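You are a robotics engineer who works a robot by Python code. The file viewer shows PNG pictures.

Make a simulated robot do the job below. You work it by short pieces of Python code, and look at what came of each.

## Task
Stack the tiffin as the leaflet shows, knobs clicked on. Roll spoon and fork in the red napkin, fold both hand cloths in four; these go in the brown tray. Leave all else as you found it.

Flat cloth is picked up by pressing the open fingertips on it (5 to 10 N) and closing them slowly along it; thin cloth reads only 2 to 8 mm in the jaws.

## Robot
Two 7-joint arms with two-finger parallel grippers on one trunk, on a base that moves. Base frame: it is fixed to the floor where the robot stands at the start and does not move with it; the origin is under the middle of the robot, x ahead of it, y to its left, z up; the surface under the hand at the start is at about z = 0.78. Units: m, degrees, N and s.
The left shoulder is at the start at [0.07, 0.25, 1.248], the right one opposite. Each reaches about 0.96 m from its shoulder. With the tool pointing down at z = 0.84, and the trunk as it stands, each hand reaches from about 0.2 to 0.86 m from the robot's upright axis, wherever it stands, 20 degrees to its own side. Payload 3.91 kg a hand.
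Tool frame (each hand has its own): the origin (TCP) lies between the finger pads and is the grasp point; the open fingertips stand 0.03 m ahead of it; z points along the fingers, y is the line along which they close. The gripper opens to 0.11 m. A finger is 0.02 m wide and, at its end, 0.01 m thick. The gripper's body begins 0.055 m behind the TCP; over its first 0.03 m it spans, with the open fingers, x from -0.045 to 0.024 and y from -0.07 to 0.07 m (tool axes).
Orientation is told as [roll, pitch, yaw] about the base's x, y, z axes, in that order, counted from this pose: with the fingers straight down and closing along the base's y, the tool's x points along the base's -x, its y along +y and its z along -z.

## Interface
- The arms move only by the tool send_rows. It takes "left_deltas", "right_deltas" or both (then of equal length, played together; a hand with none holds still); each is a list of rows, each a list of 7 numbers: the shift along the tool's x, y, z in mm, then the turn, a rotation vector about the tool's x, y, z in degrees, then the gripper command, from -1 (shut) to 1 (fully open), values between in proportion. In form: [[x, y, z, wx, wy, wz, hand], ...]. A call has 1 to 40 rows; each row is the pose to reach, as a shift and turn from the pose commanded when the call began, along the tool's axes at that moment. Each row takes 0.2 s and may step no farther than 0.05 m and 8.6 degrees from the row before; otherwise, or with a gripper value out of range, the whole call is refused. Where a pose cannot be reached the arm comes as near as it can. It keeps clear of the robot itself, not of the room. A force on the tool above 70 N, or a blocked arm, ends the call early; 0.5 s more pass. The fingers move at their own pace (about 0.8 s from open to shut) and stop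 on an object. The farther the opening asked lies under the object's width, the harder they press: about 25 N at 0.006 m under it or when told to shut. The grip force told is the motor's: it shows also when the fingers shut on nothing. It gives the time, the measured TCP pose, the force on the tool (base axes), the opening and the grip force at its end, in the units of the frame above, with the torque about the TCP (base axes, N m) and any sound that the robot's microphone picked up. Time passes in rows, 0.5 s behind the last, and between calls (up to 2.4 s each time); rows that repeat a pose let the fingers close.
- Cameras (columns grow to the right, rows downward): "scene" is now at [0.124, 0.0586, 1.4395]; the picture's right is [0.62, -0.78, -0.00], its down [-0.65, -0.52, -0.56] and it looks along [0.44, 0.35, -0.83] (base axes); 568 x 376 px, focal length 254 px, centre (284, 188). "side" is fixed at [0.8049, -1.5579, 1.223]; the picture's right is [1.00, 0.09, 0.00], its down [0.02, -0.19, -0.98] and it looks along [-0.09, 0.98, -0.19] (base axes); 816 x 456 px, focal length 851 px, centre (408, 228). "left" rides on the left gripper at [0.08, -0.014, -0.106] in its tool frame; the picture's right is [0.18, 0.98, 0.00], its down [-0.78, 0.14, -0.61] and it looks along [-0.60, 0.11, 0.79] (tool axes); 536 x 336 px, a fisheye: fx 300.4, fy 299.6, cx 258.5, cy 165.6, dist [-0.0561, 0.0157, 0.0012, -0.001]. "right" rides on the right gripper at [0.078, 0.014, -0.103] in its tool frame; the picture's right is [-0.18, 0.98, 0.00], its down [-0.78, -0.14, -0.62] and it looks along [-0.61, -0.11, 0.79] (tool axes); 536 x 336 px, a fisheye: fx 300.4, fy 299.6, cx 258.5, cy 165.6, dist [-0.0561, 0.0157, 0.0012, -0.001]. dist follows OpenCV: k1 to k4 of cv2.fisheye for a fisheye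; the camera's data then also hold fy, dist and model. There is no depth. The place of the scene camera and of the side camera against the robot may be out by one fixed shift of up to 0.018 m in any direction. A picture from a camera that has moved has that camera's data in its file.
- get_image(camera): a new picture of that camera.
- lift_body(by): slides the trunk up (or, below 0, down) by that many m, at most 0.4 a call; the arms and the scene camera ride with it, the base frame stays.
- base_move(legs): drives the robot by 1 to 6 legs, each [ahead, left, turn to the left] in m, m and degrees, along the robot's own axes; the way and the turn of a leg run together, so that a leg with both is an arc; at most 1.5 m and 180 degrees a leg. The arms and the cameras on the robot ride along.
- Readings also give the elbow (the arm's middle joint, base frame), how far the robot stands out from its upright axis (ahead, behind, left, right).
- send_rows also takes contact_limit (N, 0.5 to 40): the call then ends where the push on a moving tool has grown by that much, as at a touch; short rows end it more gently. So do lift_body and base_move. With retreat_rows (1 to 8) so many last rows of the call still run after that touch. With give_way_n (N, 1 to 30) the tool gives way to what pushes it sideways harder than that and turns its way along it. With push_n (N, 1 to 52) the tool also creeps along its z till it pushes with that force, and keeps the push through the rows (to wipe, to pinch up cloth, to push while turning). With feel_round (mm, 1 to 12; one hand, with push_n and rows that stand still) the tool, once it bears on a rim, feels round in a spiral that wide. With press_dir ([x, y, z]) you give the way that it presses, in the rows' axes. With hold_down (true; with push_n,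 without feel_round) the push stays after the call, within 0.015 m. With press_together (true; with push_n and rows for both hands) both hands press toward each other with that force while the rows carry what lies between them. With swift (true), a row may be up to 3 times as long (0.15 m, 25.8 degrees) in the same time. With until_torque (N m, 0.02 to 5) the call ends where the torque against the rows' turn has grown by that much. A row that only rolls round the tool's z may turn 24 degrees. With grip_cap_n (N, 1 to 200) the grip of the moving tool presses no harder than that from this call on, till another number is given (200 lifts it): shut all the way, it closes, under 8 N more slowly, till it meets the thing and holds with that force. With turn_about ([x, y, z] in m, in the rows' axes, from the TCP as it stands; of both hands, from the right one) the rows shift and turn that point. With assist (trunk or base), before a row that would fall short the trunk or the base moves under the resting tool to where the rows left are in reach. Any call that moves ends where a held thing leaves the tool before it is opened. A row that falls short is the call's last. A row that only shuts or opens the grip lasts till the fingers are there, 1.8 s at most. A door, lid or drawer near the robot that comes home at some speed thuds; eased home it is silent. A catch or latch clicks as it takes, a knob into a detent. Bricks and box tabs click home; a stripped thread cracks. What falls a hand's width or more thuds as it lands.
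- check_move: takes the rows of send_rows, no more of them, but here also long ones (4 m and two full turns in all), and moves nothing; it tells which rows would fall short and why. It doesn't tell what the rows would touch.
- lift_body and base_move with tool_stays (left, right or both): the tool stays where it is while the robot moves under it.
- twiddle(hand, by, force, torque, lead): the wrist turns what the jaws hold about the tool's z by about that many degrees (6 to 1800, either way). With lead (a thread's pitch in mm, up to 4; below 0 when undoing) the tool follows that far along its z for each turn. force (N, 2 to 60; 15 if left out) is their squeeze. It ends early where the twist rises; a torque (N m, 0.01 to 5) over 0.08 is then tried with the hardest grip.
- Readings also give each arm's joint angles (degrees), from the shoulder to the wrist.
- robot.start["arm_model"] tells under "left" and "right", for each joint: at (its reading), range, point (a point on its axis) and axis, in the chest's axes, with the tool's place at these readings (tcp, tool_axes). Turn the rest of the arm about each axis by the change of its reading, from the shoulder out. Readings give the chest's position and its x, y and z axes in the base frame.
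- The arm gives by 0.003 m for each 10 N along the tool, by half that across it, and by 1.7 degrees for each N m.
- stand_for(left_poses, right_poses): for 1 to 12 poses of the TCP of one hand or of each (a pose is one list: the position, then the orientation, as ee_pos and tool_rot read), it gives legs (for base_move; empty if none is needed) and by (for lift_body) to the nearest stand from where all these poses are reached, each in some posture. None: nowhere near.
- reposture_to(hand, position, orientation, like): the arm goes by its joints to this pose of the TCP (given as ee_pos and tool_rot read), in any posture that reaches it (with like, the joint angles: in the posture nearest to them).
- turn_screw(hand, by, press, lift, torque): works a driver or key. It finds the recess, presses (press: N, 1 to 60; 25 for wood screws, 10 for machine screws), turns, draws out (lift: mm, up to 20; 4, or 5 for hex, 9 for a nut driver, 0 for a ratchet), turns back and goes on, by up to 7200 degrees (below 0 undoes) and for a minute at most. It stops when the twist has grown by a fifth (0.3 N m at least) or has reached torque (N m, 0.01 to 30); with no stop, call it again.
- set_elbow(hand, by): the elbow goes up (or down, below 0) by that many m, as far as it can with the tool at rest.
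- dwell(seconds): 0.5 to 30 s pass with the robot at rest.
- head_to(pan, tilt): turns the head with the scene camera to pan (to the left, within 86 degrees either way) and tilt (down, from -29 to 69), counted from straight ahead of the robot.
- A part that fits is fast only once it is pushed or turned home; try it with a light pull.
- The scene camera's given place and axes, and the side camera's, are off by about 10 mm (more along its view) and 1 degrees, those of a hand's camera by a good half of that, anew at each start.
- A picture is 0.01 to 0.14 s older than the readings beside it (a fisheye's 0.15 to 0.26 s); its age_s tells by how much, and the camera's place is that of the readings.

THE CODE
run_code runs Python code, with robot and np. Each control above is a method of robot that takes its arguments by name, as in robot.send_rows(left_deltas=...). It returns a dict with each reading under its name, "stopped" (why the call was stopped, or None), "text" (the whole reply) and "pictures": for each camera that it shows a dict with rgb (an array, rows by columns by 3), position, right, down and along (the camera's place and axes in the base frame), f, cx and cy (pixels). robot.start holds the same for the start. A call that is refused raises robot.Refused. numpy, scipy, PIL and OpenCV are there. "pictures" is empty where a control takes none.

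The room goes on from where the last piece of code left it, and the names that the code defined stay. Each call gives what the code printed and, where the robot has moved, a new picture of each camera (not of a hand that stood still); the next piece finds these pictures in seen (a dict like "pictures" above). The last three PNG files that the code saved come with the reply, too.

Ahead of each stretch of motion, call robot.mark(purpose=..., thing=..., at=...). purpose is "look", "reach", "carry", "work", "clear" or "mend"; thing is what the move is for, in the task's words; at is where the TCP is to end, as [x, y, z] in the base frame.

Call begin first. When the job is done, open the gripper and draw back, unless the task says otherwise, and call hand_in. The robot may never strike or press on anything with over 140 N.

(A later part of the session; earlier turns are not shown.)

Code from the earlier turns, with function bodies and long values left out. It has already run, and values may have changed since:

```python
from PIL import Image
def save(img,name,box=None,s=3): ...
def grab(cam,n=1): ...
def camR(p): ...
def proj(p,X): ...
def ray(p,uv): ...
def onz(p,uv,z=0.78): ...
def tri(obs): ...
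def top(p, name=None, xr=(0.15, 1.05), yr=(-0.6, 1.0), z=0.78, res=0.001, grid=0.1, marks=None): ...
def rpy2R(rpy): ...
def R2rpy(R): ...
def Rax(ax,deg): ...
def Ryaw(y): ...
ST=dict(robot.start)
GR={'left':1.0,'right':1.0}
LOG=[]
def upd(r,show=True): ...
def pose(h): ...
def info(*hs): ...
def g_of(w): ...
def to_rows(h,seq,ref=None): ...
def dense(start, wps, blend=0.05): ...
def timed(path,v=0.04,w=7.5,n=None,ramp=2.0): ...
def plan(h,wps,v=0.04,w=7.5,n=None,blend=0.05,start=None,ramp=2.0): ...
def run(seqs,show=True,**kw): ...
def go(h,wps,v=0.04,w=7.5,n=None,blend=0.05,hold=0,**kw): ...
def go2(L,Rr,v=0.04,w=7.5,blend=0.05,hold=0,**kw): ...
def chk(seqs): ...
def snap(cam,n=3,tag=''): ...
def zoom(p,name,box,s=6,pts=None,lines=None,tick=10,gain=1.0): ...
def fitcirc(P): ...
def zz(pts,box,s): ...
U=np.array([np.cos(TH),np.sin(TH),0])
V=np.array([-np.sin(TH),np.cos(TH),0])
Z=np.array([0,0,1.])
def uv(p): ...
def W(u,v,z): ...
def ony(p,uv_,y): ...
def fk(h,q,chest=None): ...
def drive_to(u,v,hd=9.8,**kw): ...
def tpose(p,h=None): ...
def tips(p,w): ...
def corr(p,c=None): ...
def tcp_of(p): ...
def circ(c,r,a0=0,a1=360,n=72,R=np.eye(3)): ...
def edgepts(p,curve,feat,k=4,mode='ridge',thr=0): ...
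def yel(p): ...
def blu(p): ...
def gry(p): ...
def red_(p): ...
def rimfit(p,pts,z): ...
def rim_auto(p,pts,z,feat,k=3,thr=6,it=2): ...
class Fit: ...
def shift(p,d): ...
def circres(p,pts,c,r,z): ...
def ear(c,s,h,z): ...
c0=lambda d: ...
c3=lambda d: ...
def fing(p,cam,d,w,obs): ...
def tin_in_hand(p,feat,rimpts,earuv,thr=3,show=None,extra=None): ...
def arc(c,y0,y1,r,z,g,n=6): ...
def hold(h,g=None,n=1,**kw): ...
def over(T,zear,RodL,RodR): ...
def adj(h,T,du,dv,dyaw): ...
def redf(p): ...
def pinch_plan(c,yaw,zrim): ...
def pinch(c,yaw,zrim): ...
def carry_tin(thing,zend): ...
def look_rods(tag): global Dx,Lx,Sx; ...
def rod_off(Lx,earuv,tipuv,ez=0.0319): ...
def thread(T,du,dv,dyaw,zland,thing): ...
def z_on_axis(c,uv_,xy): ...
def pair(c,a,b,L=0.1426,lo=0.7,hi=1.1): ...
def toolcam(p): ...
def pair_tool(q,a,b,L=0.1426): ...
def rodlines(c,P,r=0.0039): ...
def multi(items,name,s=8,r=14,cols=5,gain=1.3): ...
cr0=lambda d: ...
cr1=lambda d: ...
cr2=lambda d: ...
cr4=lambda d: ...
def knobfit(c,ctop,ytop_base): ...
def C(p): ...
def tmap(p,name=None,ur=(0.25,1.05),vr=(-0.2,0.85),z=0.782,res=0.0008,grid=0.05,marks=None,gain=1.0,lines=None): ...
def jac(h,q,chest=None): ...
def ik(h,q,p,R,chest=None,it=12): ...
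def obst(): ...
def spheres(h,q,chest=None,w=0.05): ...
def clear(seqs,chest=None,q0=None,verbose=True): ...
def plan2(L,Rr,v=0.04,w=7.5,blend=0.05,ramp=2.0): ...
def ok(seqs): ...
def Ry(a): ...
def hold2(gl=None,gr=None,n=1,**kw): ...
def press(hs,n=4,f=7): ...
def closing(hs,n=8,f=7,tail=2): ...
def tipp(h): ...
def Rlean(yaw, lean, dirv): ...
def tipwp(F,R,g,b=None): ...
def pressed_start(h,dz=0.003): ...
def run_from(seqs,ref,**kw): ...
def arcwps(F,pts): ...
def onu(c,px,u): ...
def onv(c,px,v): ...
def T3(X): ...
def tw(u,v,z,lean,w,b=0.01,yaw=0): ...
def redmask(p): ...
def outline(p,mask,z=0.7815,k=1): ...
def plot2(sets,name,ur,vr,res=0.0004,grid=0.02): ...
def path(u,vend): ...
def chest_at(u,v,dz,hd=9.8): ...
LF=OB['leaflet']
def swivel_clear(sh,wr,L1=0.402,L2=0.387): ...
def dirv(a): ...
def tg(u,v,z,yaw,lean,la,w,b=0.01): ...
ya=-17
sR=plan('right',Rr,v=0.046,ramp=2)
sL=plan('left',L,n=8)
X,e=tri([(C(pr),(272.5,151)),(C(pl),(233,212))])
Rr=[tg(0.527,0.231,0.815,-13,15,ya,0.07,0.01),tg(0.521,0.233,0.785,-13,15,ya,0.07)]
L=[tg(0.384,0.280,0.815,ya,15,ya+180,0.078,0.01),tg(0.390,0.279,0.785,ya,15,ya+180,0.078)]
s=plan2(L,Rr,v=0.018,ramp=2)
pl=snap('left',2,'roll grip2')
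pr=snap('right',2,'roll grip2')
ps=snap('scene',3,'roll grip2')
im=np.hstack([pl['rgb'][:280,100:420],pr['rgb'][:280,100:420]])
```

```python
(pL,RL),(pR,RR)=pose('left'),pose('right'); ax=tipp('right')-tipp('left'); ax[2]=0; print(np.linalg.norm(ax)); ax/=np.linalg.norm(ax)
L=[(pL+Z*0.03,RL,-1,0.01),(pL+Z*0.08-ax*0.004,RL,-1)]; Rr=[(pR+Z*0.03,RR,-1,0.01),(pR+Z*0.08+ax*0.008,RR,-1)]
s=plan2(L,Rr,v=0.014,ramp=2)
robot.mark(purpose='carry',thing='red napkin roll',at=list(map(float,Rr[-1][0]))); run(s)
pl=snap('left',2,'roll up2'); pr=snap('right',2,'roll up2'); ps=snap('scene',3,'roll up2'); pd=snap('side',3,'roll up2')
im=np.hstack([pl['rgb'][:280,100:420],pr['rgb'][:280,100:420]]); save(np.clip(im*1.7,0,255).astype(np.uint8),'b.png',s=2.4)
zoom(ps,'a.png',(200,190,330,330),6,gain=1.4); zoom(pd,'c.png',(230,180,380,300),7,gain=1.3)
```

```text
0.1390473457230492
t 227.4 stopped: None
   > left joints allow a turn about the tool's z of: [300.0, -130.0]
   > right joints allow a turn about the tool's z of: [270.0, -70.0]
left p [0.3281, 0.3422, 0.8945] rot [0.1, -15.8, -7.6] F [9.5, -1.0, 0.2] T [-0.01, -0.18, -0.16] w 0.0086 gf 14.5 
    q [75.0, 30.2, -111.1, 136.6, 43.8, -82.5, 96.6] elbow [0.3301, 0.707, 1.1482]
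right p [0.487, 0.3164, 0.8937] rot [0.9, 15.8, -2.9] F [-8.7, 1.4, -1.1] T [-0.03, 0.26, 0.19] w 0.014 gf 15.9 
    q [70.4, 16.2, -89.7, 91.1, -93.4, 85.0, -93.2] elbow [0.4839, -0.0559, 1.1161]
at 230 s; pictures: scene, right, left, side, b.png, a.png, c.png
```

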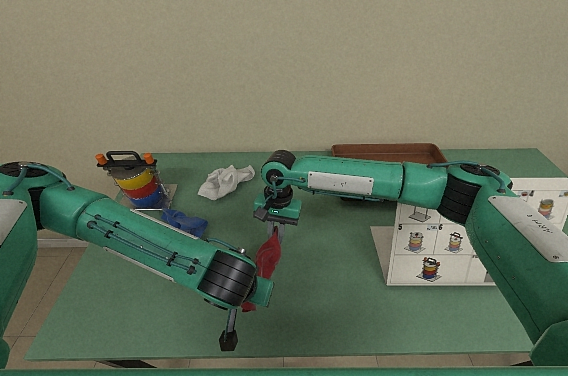

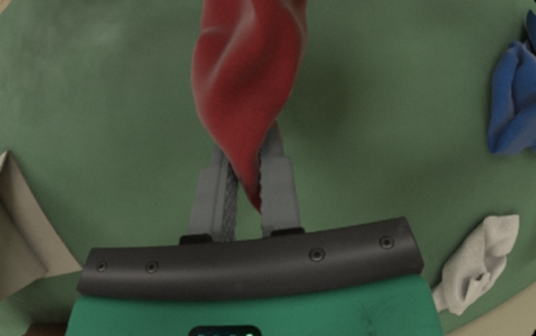

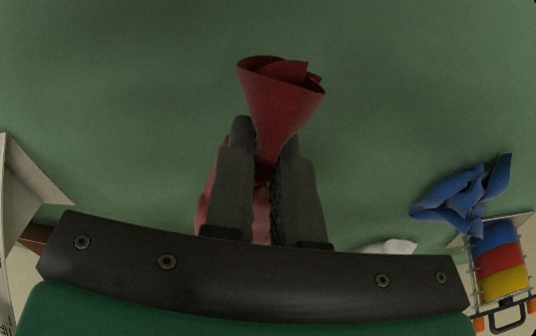

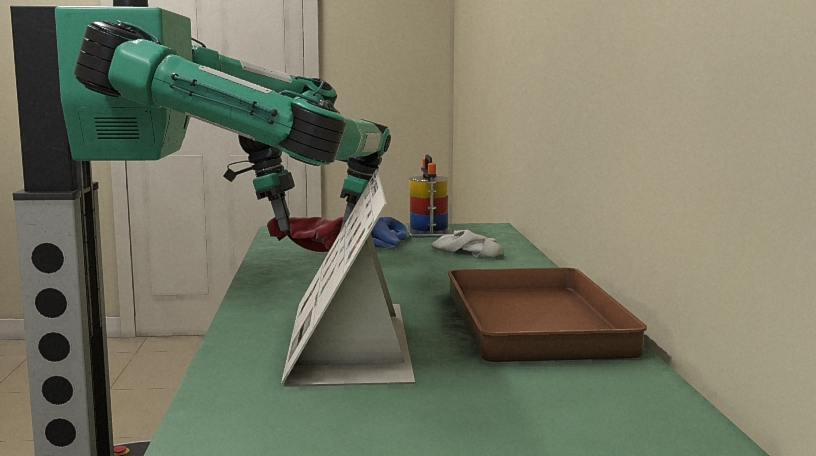

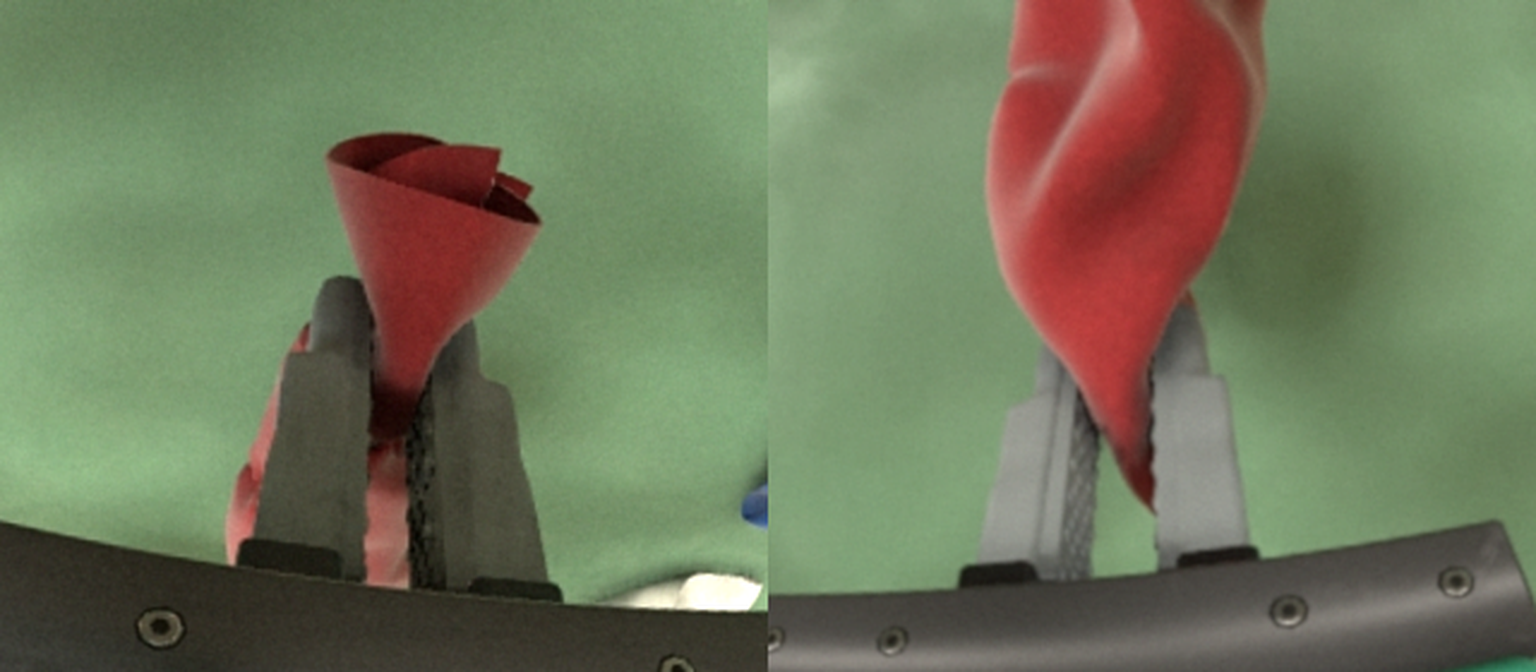

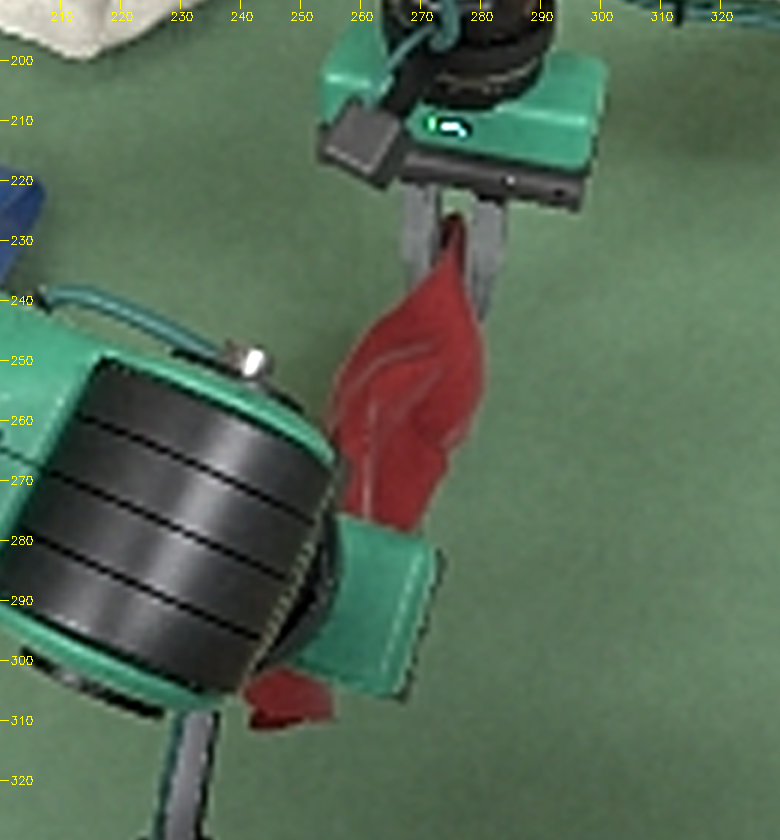

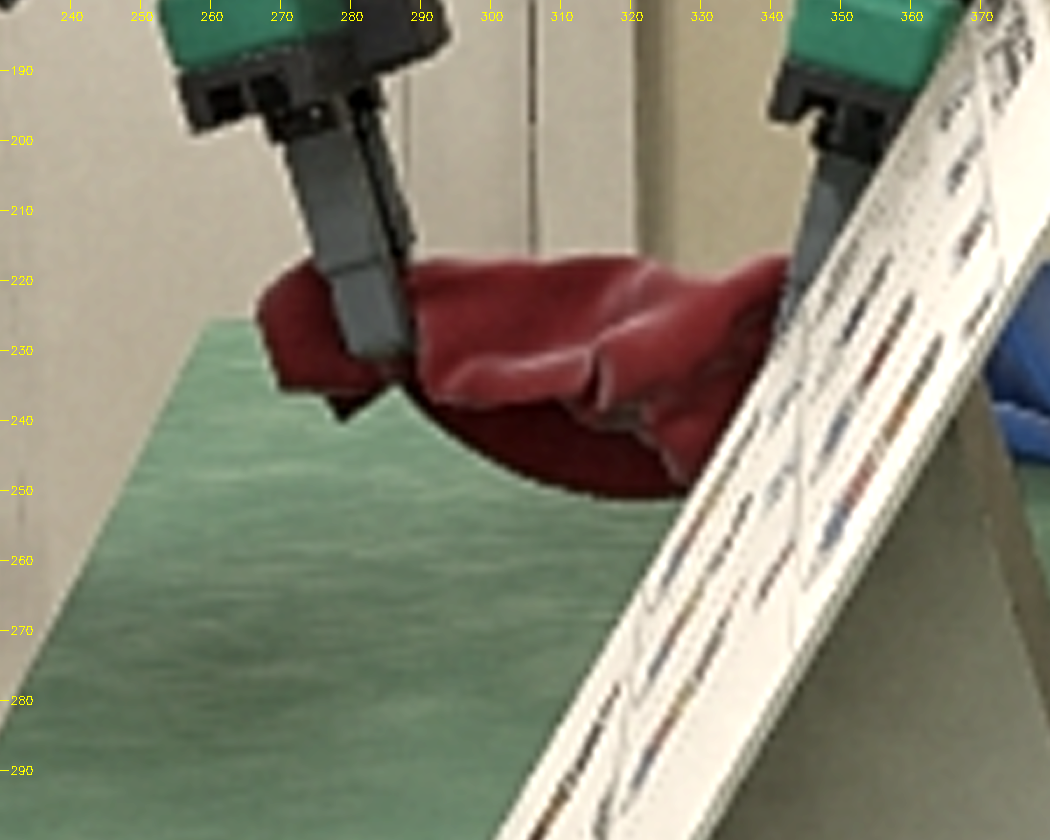

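```python
HS=('left','right')
def rigid0(relax=0.0):
    P={h:pose(h) for h in HS}; F={h:tipp(h) for h in HS}; M=(F['left']+F['right'])/2; a=F['right']-F['left']; a[2]=0; a/=np.linalg.norm(a)
    az=np.degrees(np.arctan2(a@V,a@U))
    def f(Mt,azt,lean=0,b=0.03,g=-1):
        Rm=Rax(dirv(azt),lean)@Rax(Z,azt-az)
        return {h:(Mt+Rm@(P[h][0]-M+a*relax/2*(1 if h=='left' else -1)),Rm@P[h][1],g,b) for h in HS}
    return f,M,az
def rigid_seq(f,keys,n):
    # keys: rows of (u,v,z,az,lean); smooth path in these five numbers, n rows
    K=np.array(keys,float); d=np.r_[0,np.cumsum(np.maximum(np.linalg.norm(np.diff(K[:,:3],axis=0),axis=1)/0.04,np.abs(np.diff(K[:,3:],axis=0)).max(1)/7))]
    from scipy.interpolate import PchipInterpolator
    I=PchipInterpolator(d/d[-1],K); t=np.arange(1,n+1)/n; t=0.45*t+0.55*(3*t*t-2*t**3); out={h:[] for h in HS}
    for k in I(t):
        w=f(W(*k[:3]),k[3],k[4])
        for h in HS: out[h].append(w[h][:3])
    return out
f,M,az=rigid0(0.005); m=T3(M); print(m,az)
Q0={h:ST[h+'_joint angles'] for h in HS}
ch=(np.array(ST['chest position'])+Z*0.22,np.array(ST['chest axes']).T)
s=rigid_seq(f,[(m[0],m[1],m[2]+0.22,az,0),(0.63,0.21,m[2]+0.2,-90,0)],14); out,Q=clear(s,ch,Q0)
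for h in HS: print(T3(fk(h,Q[h],ch)[2][[3,5]]))
for t in np.linspace(0,1,6):
    ch2=chest_at(0.03+0.22*t,0.21-0.38*t,0.22); print([round((np.linalg.norm(S[:,None,:3]-LF[None],axis=2).min(1)-S[:,3]).min(),3) for S in[spheres(h,Q[h],ch2) for h in HS]],end=' ')
s2=rigid_seq(f,[(0.85,-0.17,m[2]+0.2,-90,0),(0.89,-0.17,0.92,-90,0),(0.895,-0.17,0.83,-90,0),(0.945,-0.17,0.795,-90,14)],16); out,Q2=clear(s2,ch2,Q); print(out)
print(T3(s2['left'][-1][1][:,2]))
for h in HS: pts=fk(h,Q2[h],ch2)[2]; print(T3(pts[[3,5]]),np.linalg.norm(pts[5]-pts[1]))
```

```text
[0.4576 0.2551 0.8652] -19.30550604821037
clear {'arms': (0.065, 13, (19, 17))} ik err 0.0002 {'left': array([  87.,   29., -115.,   91.,   95.,  -49.,  -28.]), 'right': array([  66.,   29.,  -84.,   89., -102.,   71.,  -39.])}
[[0.4656 0.6294 1.442 ]
 [0.6276 0.3397 1.2773]]
[[ 0.4294 -0.2257  1.3218]
 [ 0.6335  0.0801  1.2763]]
[np.float64(0.344), np.float64(0.179)] [np.float64(0.273), np.float64(0.133)] [np.float64(0.214), np.float64(0.103)] [np.float64(0.178), np.float64(0.131)] [np.float64(0.179), np.float64(0.174)] [np.float64(0.216), np.float64(0.217)] clear {('left', 'tray'): (0.044, 15, 17), ('left', 'table'): (0.075, 15), ('right', 'tray'): (0.046, 15, 29), ('right', 'table'): (0.074, 15), 'arms': (0.065, 15, (19, 17))} ik err 0.0 {'left': array([  56.,    6., -110.,   33.,  100.,  -29.,  -65.]), 'right': array([  50.,    5.,  -84.,   30., -102.,   38.,  -77.])}
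{('left', 'leaflet'): (0.176, 15, 9), ('left', 'tiffin'): (0.503, 8, 5), ('left', 'tray'): (0.044, 15, 17), ('left', 'table'): (0.075, 15), ('right', 'leaflet'): (0.113, 15, 7), ('right', 'tiffin'): (0.793, 10, 17), ('right', 'tray'): (0.046, 15, 29), ('right', 'table'): (0.074, 15), 'arms': (0.065, 15, (19, 17))}
[ 0.2433 -0.2721 -0.931 ]
[[ 0.6455  0.0991  1.2398]
 [ 0.8914 -0.0403  1.0002]] 0.7500817213471691
[[ 0.6235 -0.4363  1.2097]
 [ 0.8973 -0.2998  1.0007]] 0.7544312541448697
at 230 s; pictures: none, as the robot has not moved
```

```python
CMD={'left':(L[-1][0],L[-1][1]),'right':(Rr[-1][0],Rr[-1][1])}
def rigid0(relax=0.0,P=None):
    P=P or {h:pose(h) for h in HS}; F={h:P[h][0]+0.03*P[h][1][:,2] for h in HS}; M=(F['left']+F['right'])/2; a=F['right']-F['left']; a[2]=0; a/=np.linalg.norm(a)
    az=np.degrees(np.arctan2(a@V,a@U))
    def f(Mt,azt,lean=0,b=0.03,g=-1):
        Rm=Rax(dirv(azt),lean)@Rax(Z,azt-az)
        return {h:(Mt+Rm@(P[h][0]-M+a*relax/2*(1 if h=='left' else -1)),Rm@P[h][1],g,b) for h in HS}
    return f,M,az
f,M,az=rigid0(0.005,CMD); m=T3(M)
s=rigid_seq(f,[(m[0],m[1],m[2],az,0),(0.62,0.21,m[2]+0.01,-90,0)],14); out,Q=clear(s)
if out[('right','leaflet')][0]>0.04 and 'fall short' not in chk(s)['text']:
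    robot.mark(purpose='carry',thing='red napkin roll',at=list(map(float,W(0.945,-0.10,0.825)))); run_from(s,CMD)
    print(T3(tipp('left')),T3(tipp('right')),T3(np.array(ST['right_elbow'])))
```

```text
clear {('right', 'leaflet'): (0.037, 13, 11), 'arms': (0.068, 13, (19, 17))} ik err 0.0002 {'left': array([  89.,   31., -113.,   95.,   95.,  -53.,  -26.]), 'right': array([  68.,   31.,  -83.,   93., -101.,   74.,  -36.])}
at 230 s; pictures: none, as the robot has not moved
```

```python
s=rigid_seq(f,[(m[0],m[1],m[2],az,0),(0.57,0.26,m[2]+0.03,-90,0)],14); out,Q=clear(s)
if out[('right','leaflet')][0]>0.055 and 'fall short' not in chk(s)['text']:
    robot.mark(purpose='carry',thing='red napkin roll',at=list(map(float,W(0.945,-0.10,0.825)))); r=run_from(s,CMD)
    print(T3(tipp('left')),T3(tipp('right')),T3(np.array(ST['right_elbow'])))
    ch2=chest_at(0.25,-0.17,0.22)
    for t in np.linspace(0,1,6):
        ch2=chest_at(0.03+0.22*t,0.21-0.38*t,0.22); print([float(round((np.linalg.norm(S[:,None,:3]-LF[None],axis=2).min(1)-S[:,3]).min(),3)) for S in[spheres(h,ST[h+'_joint angles'],ch2) for h in HS]],end=' ')
```

```text
clear {('right', 'leaflet'): (0.065, 7, 10), 'arms': (0.068, 13, (19, 17))} ik err 0.0002 {'left': array([  94.,   40., -117.,  108.,   92.,  -52.,  -23.]), 'right': array([  69.,   28.,  -84.,  101., -104.,   76.,  -25.])}
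every row is in reach
t 236.3 stopped: None
   > left joints allow a turn about the tool's z of: [150.0, -190.0]
   > right joints allow a turn about the tool's z of: [220.0, -140.0]
left p [0.5034, 0.4305, 0.9248] rot [-0.1, -15.4, -78.1] F [1.5, -3.9, 0.0] T [-0.15, -0.02, -0.17] w 0.0086 gf 14.8 
    q [94.1, 39.8, -116.5, 108.3, 91.5, -51.8, -22.0] elbow [0.299, 0.759, 1.2608]
right p [0.5319, 0.2739, 0.9238] rot [0.6, 15.4, -73.3] F [-0.7, 4.5, -0.9] T [0.06, 0.12, 0.23] w 0.0142 gf 15.8 
    q [68.6, 28.3, -83.6, 101.6, -103.2, 75.6, -25.7] elbow [0.468, -0.14, 1.117]
[0.5696 0.3306 0.8959] [0.5701 0.1873 0.8949] [ 0.4373 -0.2176  1.117 ]
[0.404, 0.245] [0.328, 0.188] [0.257, 0.128] [0.199, 0.11] [0.168, 0.139] [0.176, 0.175]
at 236 s; pictures: scene, right, left, side
```

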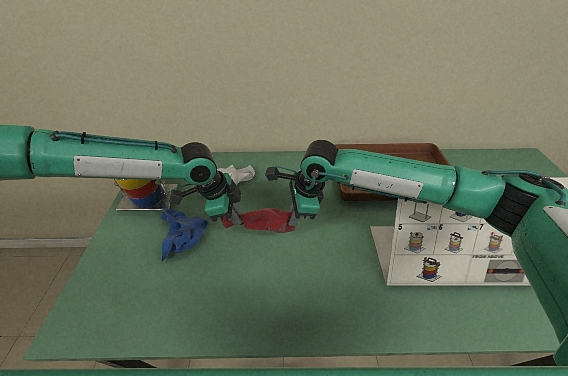

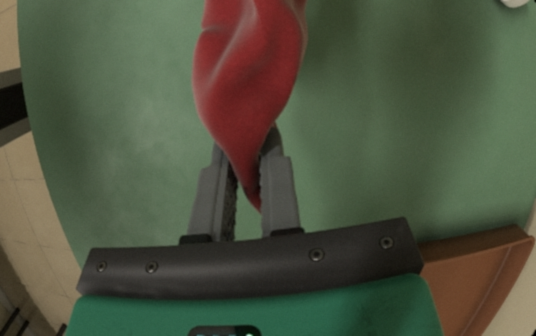

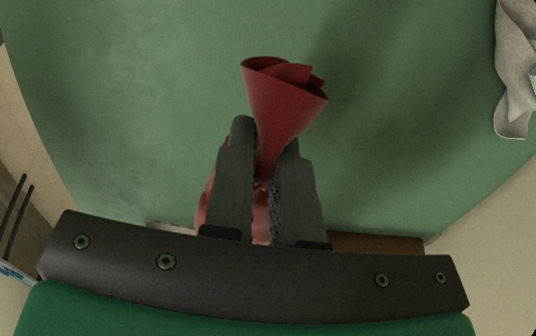

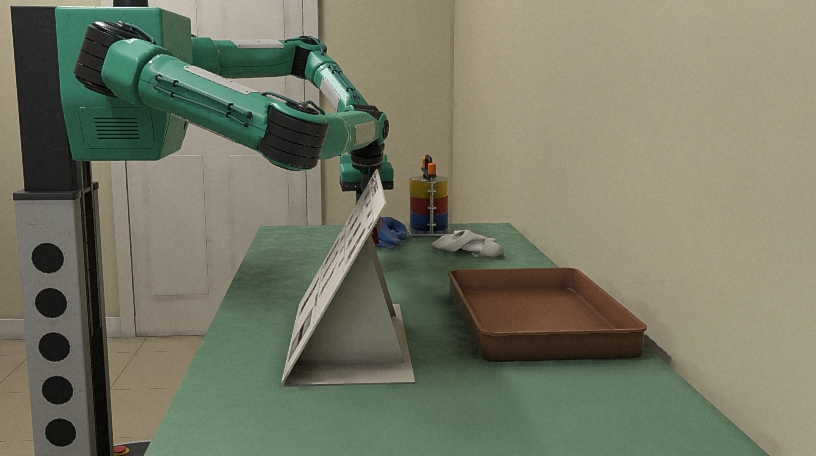

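```python
robot.mark(purpose='carry',thing='red napkin roll',at=list(map(float,W(0.945,-0.10,0.825))))
r=upd(robot.lift_body(by=0.22)); info()
r=drive_to(0.25,-0.18); info()
print(T3(tipp('left')),T3(tipp('right')),T3(np.array(ST['chest position'])))
ps=snap('scene',3,'T'); pl=snap('left',2,'T'); pr=snap('right',2,'T')
```

```text
t 240.1 stopped: None
left p [0.504, 0.4312, 1.1439] rot [-0.1, -15.4, -78.0] F [1.5, -3.0, 0.2] T [-0.05, -0.01, -0.16] w 0.0086 gf 14.3 
    q [94.2, 39.7, -116.8, 108.3, 91.3, -51.7, -21.9] elbow [0.299, 0.759, 1.481]
right p [0.5326, 0.2745, 1.1432] rot [0.5, 15.4, -73.3] F [-0.6, 3.4, -0.7] T [0.03, 0.14, 0.22] w 0.0142 gf 15.7 
    q [68.5, 28.3, -83.7, 101.6, -103.4, 75.5, -25.7] elbow [0.4681, -0.139, 1.3371]
t 243.5 stopped: None
robot uv [ 0.2488 -0.1816  0.    ] 9.8 stands out [0.6, 0.29, 0.57, 0.49]
left p [0.7858, 0.0831, 1.1447] rot [-0.2, -15.4, -77.8] F [1.6, -3.4, 0.0] T [-0.1, 0.01, -0.15] w 0.0086 gf 15.0 
    q [94.2, 39.7, -116.7, 108.3, 91.4, -51.7, -21.9] elbow [0.579, 0.4109, 1.4821]
right p [0.8145, -0.0733, 1.1438] rot [0.4, 15.4, -73.5] F [-0.5, 3.4, -0.9] T [0.08, 0.14, 0.2] w 0.0142 gf 15.4 
    q [68.6, 28.3, -83.6, 101.7, -103.3, 75.7, -25.3] elbow [0.7511, -0.4861, 1.337]
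[ 0.7887 -0.0598  1.1158] [ 0.7894 -0.2029  1.1149] [ 0.2574 -0.1841  1.4669]
at 244 s; pictures: scene, right, left, side
```

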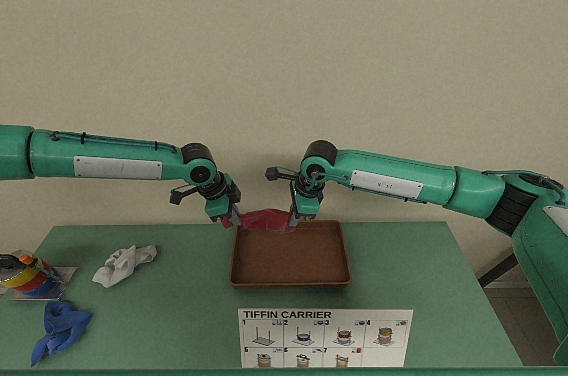

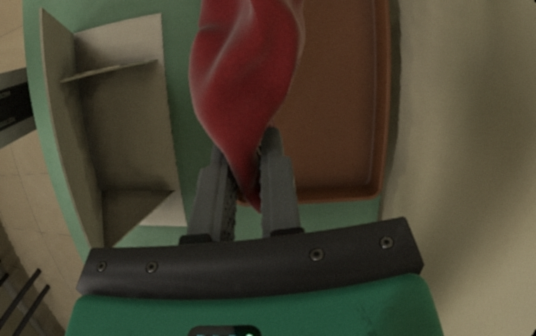

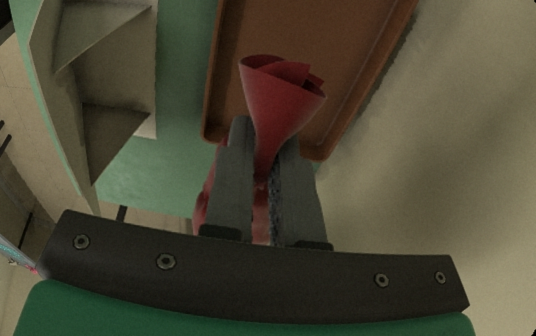

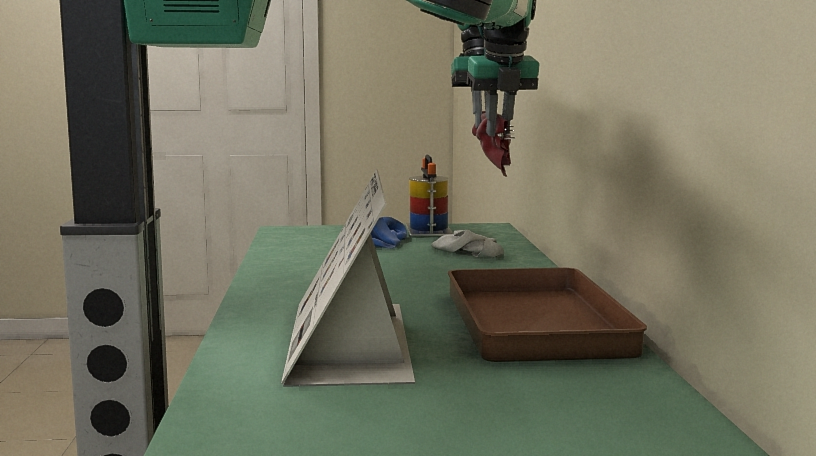

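```python
pd=snap('side',4,'T'); zoom(pd,'a.png',(455,85,535,190),9,gain=1.3)
tmap(ps,'b.png',ur=(0.65,1.1),vr=(-0.5,0.1),z=0.832,res=0.0007,gain=1.4)
cd=C(pd); cs=C(ps)
for px in [(506,176),(495,168),(480,150),(510,136)]: print(px,T3(onv(cd,px,-0.19)))
for nm,a,b in [('near right rim',(350.5,283.5),(481,334)),('near left rim',(230,283.5),(447.5,270.5))]:
    X,e=tri([(cs,a),(cd,b)]); print(nm,T3(X),e)
zoom(pd,'c.png',(435,255,660,370),5,gain=1.3)
```

```text
(506, 176) [ 0.8072 -0.19    1.0407]
(495, 168) [ 0.7875 -0.19    1.0551]
(480, 150) [ 0.7606 -0.19    1.087 ]
(510, 136) [ 0.8131 -0.19    1.1108]
near right rim [ 0.7302 -0.4086  0.8226] [array([0. , 0.1]), array([ 0.1, -0.1])]
near left rim [0.7306 0.0036 0.8274] [array([-0.1,  0.8]), array([ 1.1, -0.4])]
at 244 s; pictures: a.png, b.png, c.png
```

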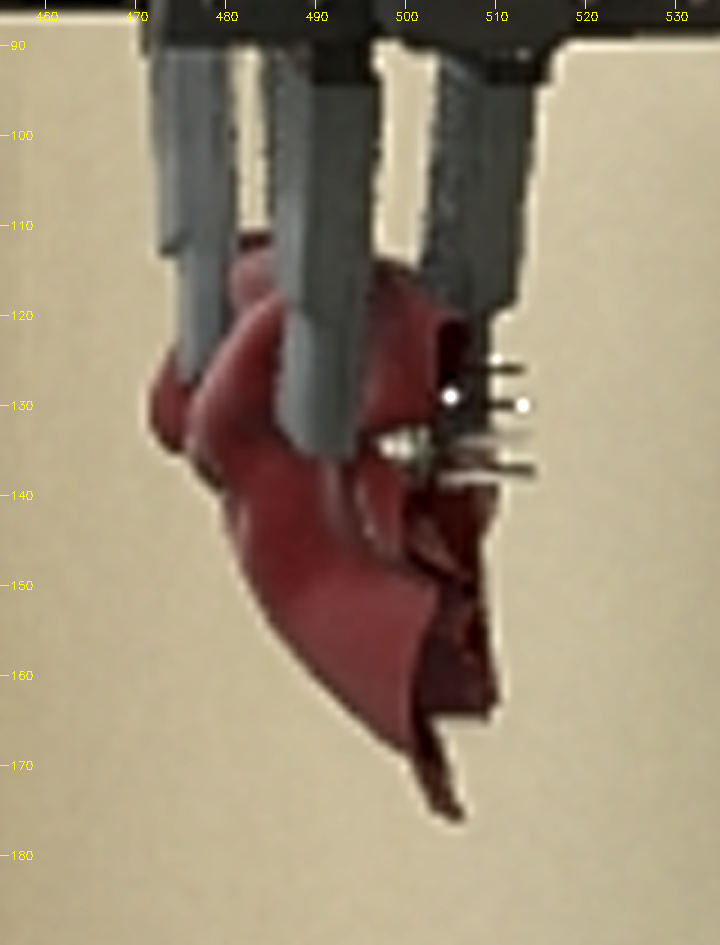

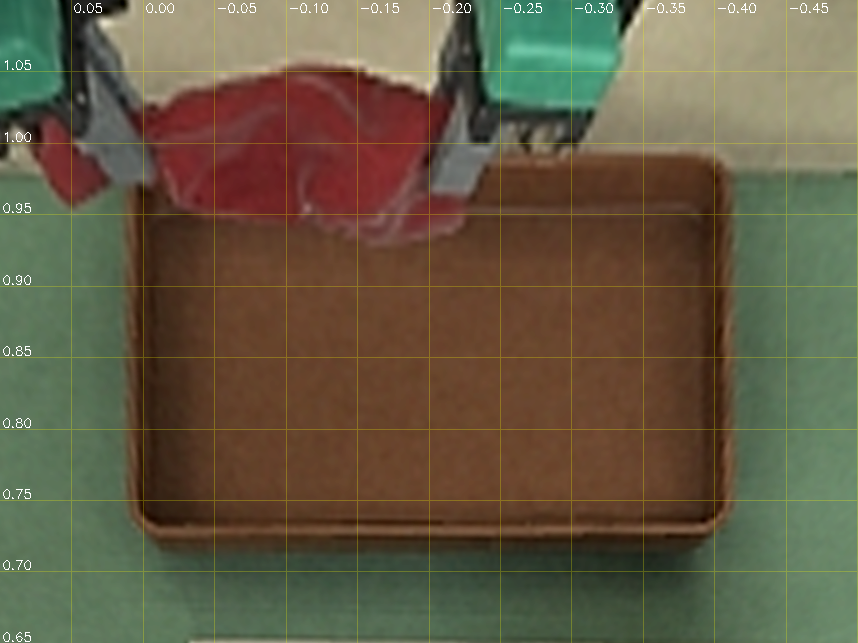

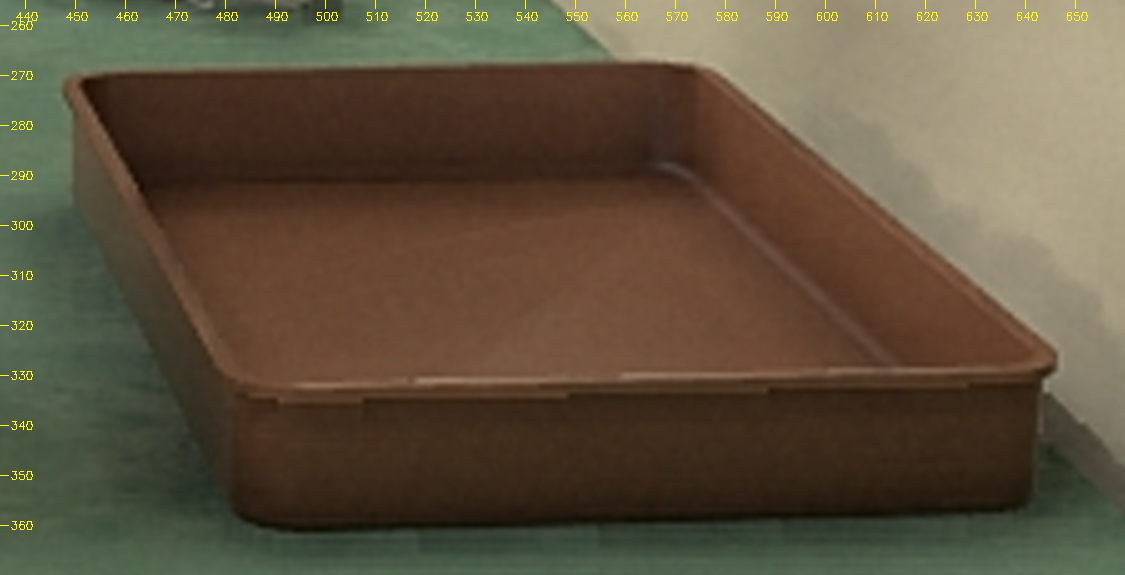

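```python
pd=snap('side',10,'T'); 
def zoomg(p,name,box,s,gam=0.6,tick=10):
    q=dict(p); q['rgb']=(255*(p['rgb']/255.)**gam).astype(np.uint8); zoom(q,name,box,s,tick=tick)
zoomg(pd,'a.png',(468,105,522,182),14,0.55,5)
ps=snap('scene',8,'T'); zoomg(ps,'b.png',(215,195,315,245),12,0.6,5)
zoomg(LOG[-12] if 0 else pr,'c.png',(170,0,330,230),5,0.6)
```

```text
at 244 s; pictures: a.png, b.png, c.png
```

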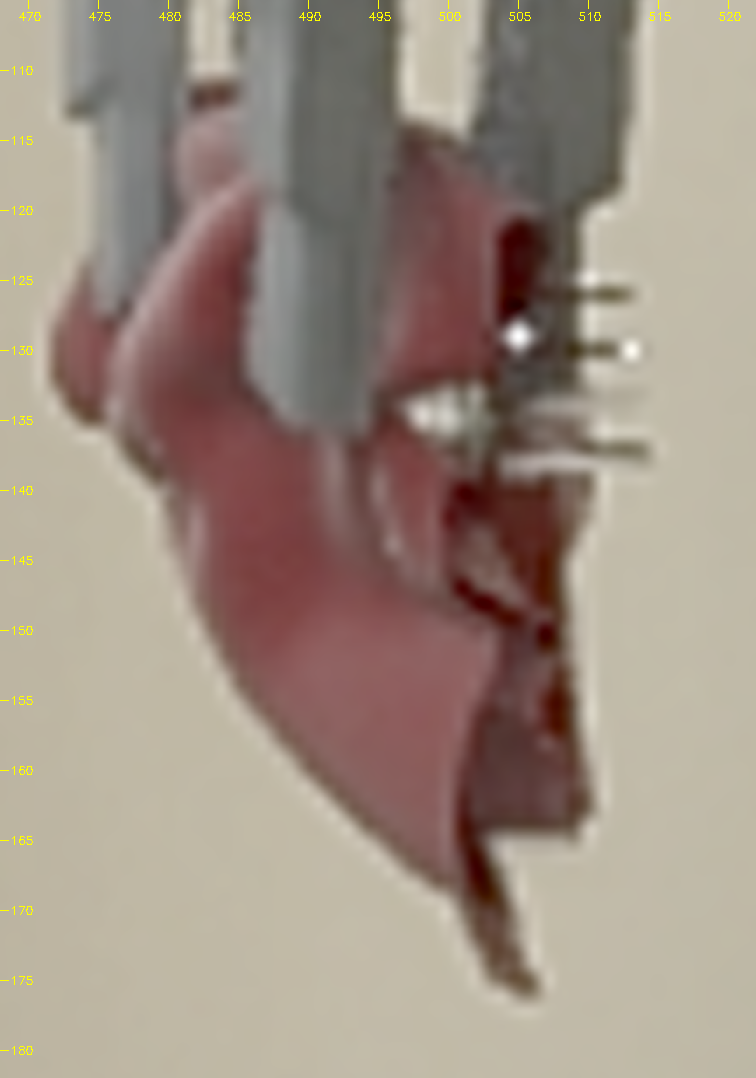

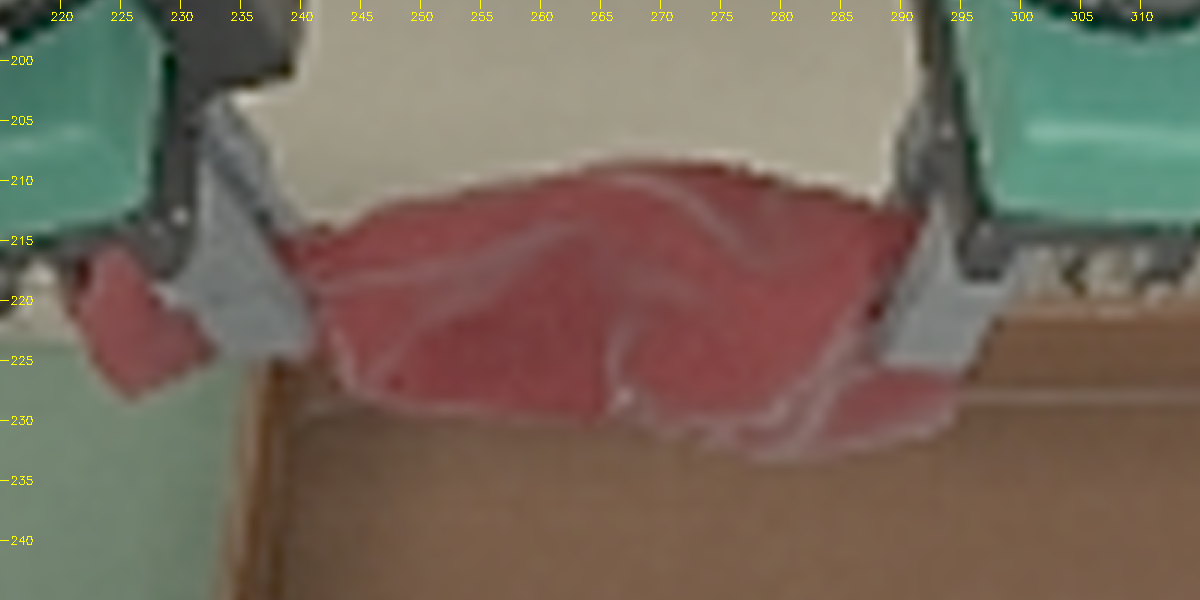

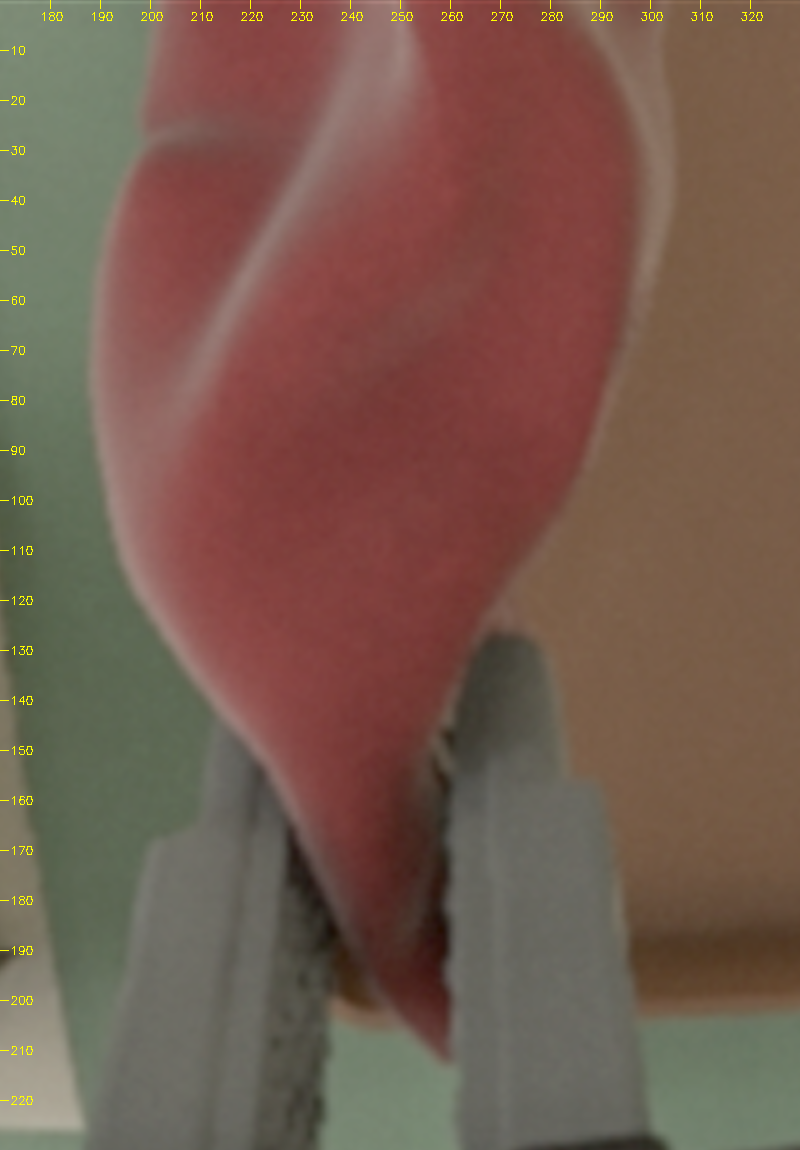

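```python
robot.mark(purpose='mend',thing='red napkin roll',at=list(map(float,W(0.54,0.32,0.82))))
r=drive_to(0.04,0.25)
r=upd(robot.lift_body(by=-0.13)); info()
f,M,az=rigid0(0.002); m=T3(M); print(m,az)
s=rigid_seq(f,[(m[0],m[1],m[2],az,0),(0.605,0.262,0.87,-90,0),(0.575,0.255,0.82,-90,0),(0.535,0.255,0.790,-90,0)],15); out,Q=clear(s); chk(s)
```

```text
t 260.4 stopped: None
robot uv [0.0429 0.2439 0.    ] 10.1 stands out [0.6, 0.29, 0.58, 0.49]
t 262.7 stopped: None
left p [0.5064, 0.4723, 1.0152] rot [-0.1, -15.5, -77.8] F [1.2, -2.4, 0.1] T [-0.05, 0.03, -0.15] w 0.0084 gf 14.6 
    q [94.7, 39.7, -116.8, 108.4, 92.0, -51.8, -22.3] elbow [0.299, 0.799, 1.3511]
right p [0.5355, 0.3162, 1.0147] rot [0.3, 15.3, -73.0] F [-0.1, 2.9, -0.8] T [-0.03, 0.1, 0.16] w 0.014 gf 15.8 
    q [68.9, 28.3, -83.5, 101.7, -102.8, 75.9, -25.5] elbow [0.4751, -0.0981, 1.206]
[0.5802 0.2998 0.986 ] -89.6046607241022
clear {('left', 'table'): (0.083, 14), ('right', 'leaflet'): (0.066, 9, 10), ('right', 'table'): (0.076, 14), 'arms': (0.064, 0, (19, 17))} ik err 0.0002 {'left': array([  76.,   28., -124.,   96.,   73.,  -37.,  -11.]), 'right': array([  53.,   31.,  -91.,   94., -116.,   60.,  -31.])}
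every row is in reach
at 263 s; pictures: scene, right, left, side
```

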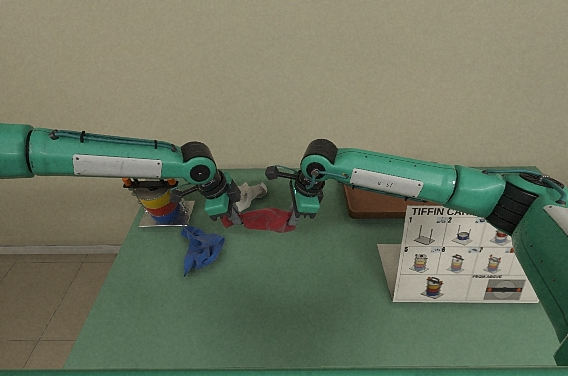

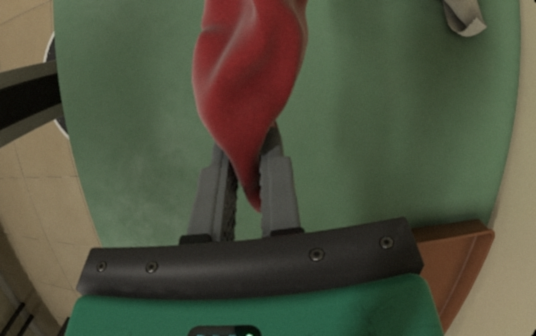

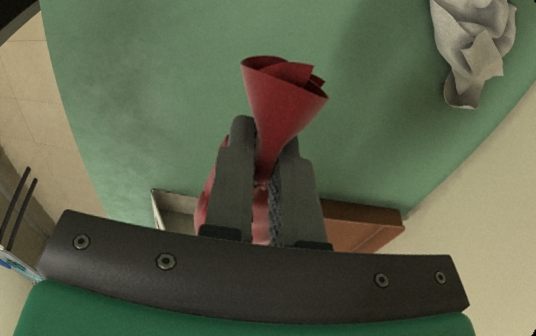

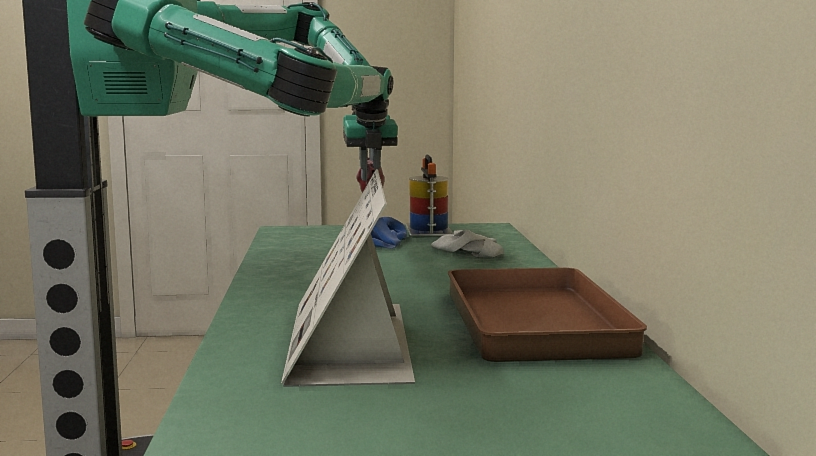

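```python
s=rigid_seq(f,[(m[0],m[1],m[2],az,0),(0.56,0.265,0.865,-90,0),(0.53,0.26,0.82,-90,0),(0.487,0.26,0.789,-90,0)],15)
for h in HS:
    e=s[h][-1]; F=e[0]+0.03*e[1][:,2]; t=T3(F)
    s[h]+=[(e[0],e[1],g_of(w)) for w in(0.025,0.045,0.058)]
    s[h]+=plan(h,[(e[0]-e[1][:,2]*0.04,e[1],g_of(0.06),0.015),tg(0.53,t[1]+(0.035 if h=='left' else -0.02),0.885,-90,0,0,0.04)],n=7,start=s[h][-1])
if ok(s):
    robot.mark(purpose='mend',thing='red napkin roll',at=list(map(float,s['left'][14][0]))); run(s)
def look(tag,ur,vr,z=0.785,gain=1.7,res=0.0005,cams=('left','right','scene'),grid=0.02):
    global pl,pr,ps,pd
    pl=snap('left',2,tag); pr=snap('right',2,tag); ps=snap('scene',4,tag); pd=snap('side',3,tag); D={'left':pl,'right':pr,'scene':ps}
    ims=[tmap(D[c],None,ur=ur,vr=vr,z=z,res=res,grid=grid,gain=gain) for c in cams]
    Image.fromarray(np.vstack(ims) if ims[0].shape[1]>1.3*ims[0].shape[0] else np.hstack(ims)).save('c.png')
look('reopen0',(0.42,0.62),(0.1,0.42))
```

```text
clear {('left', 'table'): (0.082, 17), ('right', 'leaflet'): (0.085, 8, 11), ('right', 'table'): (0.075, 17), 'arms': (0.048, 24, (19, 17))} ik err 0.0002 {'left': array([  89.,   28., -125.,  107.,   77.,  -56.,   -7.]), 'right': array([  63.,   29.,  -92.,  104., -117.,   82.,  -12.])}
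every row is in reach
t 278.7 stopped: None
   > left joints allow a turn about the tool's z of: [160.0, -190.0]
   > right joints allow a turn about the tool's z of: [220.0, -170.0]
left p [0.46, 0.4501, 0.9144] rot [0.1, 0.1, -80.3] F [0.4, 0.6, 0.1] T [-0.08, 0.05, 0.0] w 0.0412 gf 0.0 
    q [87.4, 28.2, -123.9, 107.0, 75.4, -57.5, -6.4] elbow [0.35, 0.74, 1.31]
right p [0.4934, 0.2571, 0.9143] rot [-0.2, 0.3, -80.1] F [0.4, 0.2, 0.1] T [-0.02, 0.06, 0.0] w 0.0414 gf 0.0 
    q [61.5, 29.4, -90.9, 104.4, -117.9, 81.8, -12.9] elbow [0.4541, -0.1081, 1.167]
at 279 s; pictures: scene, right, left, side, c.png
```

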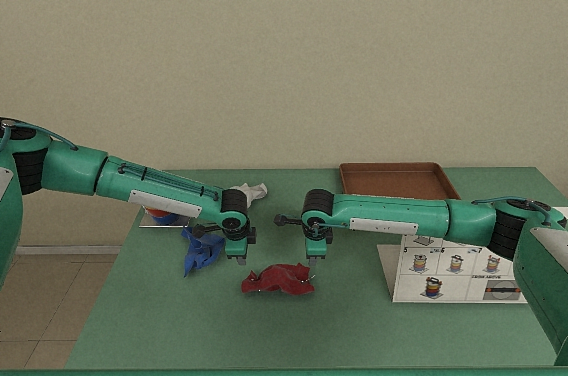

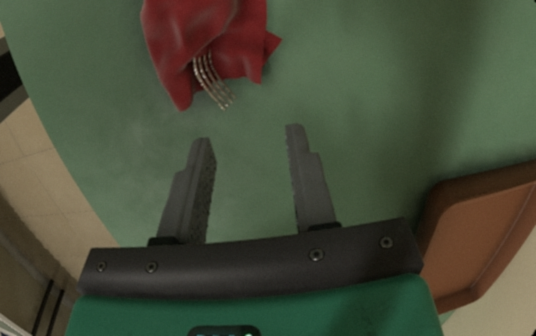

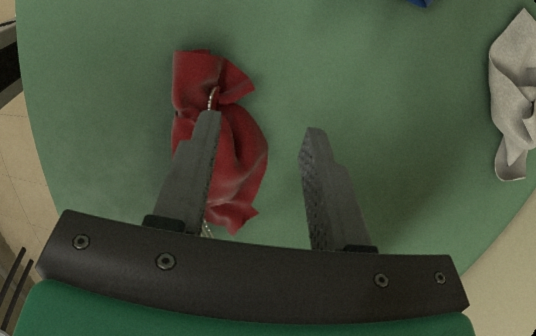

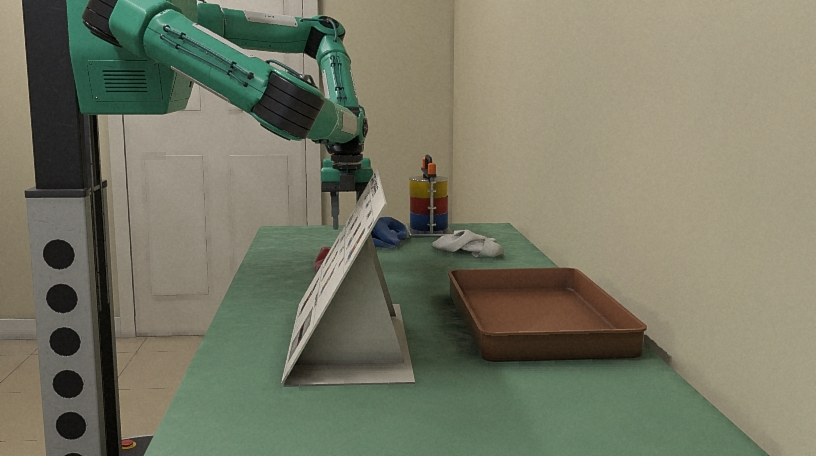

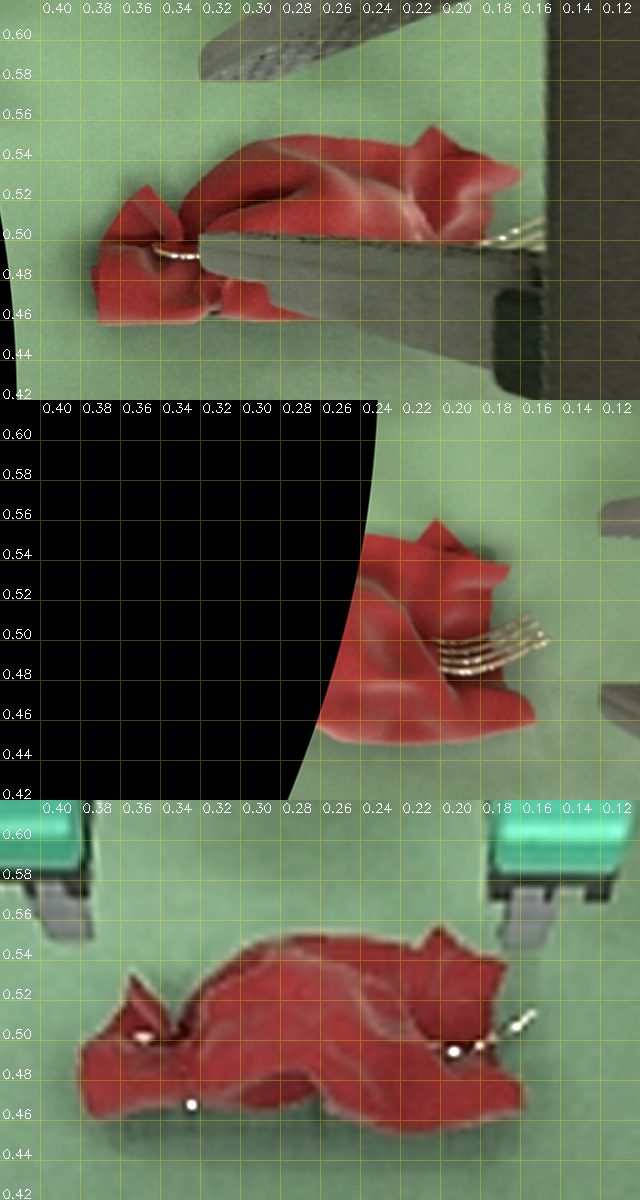

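```python
pl=snap('left',6,'reopen0'); pr=snap('right',6,'reopen0'); ps=snap('scene',8,'reopen0')
zoomg(pl,'a.png',(160,35,290,245),5.5,0.6); zoomg(pr,'b.png',(130,0,295,125),7,0.6); zoomg(ps,'c.png',(232,252,325,302),13,0.6,5)
```

```text
at 279 s; pictures: a.png, b.png, c.png
```

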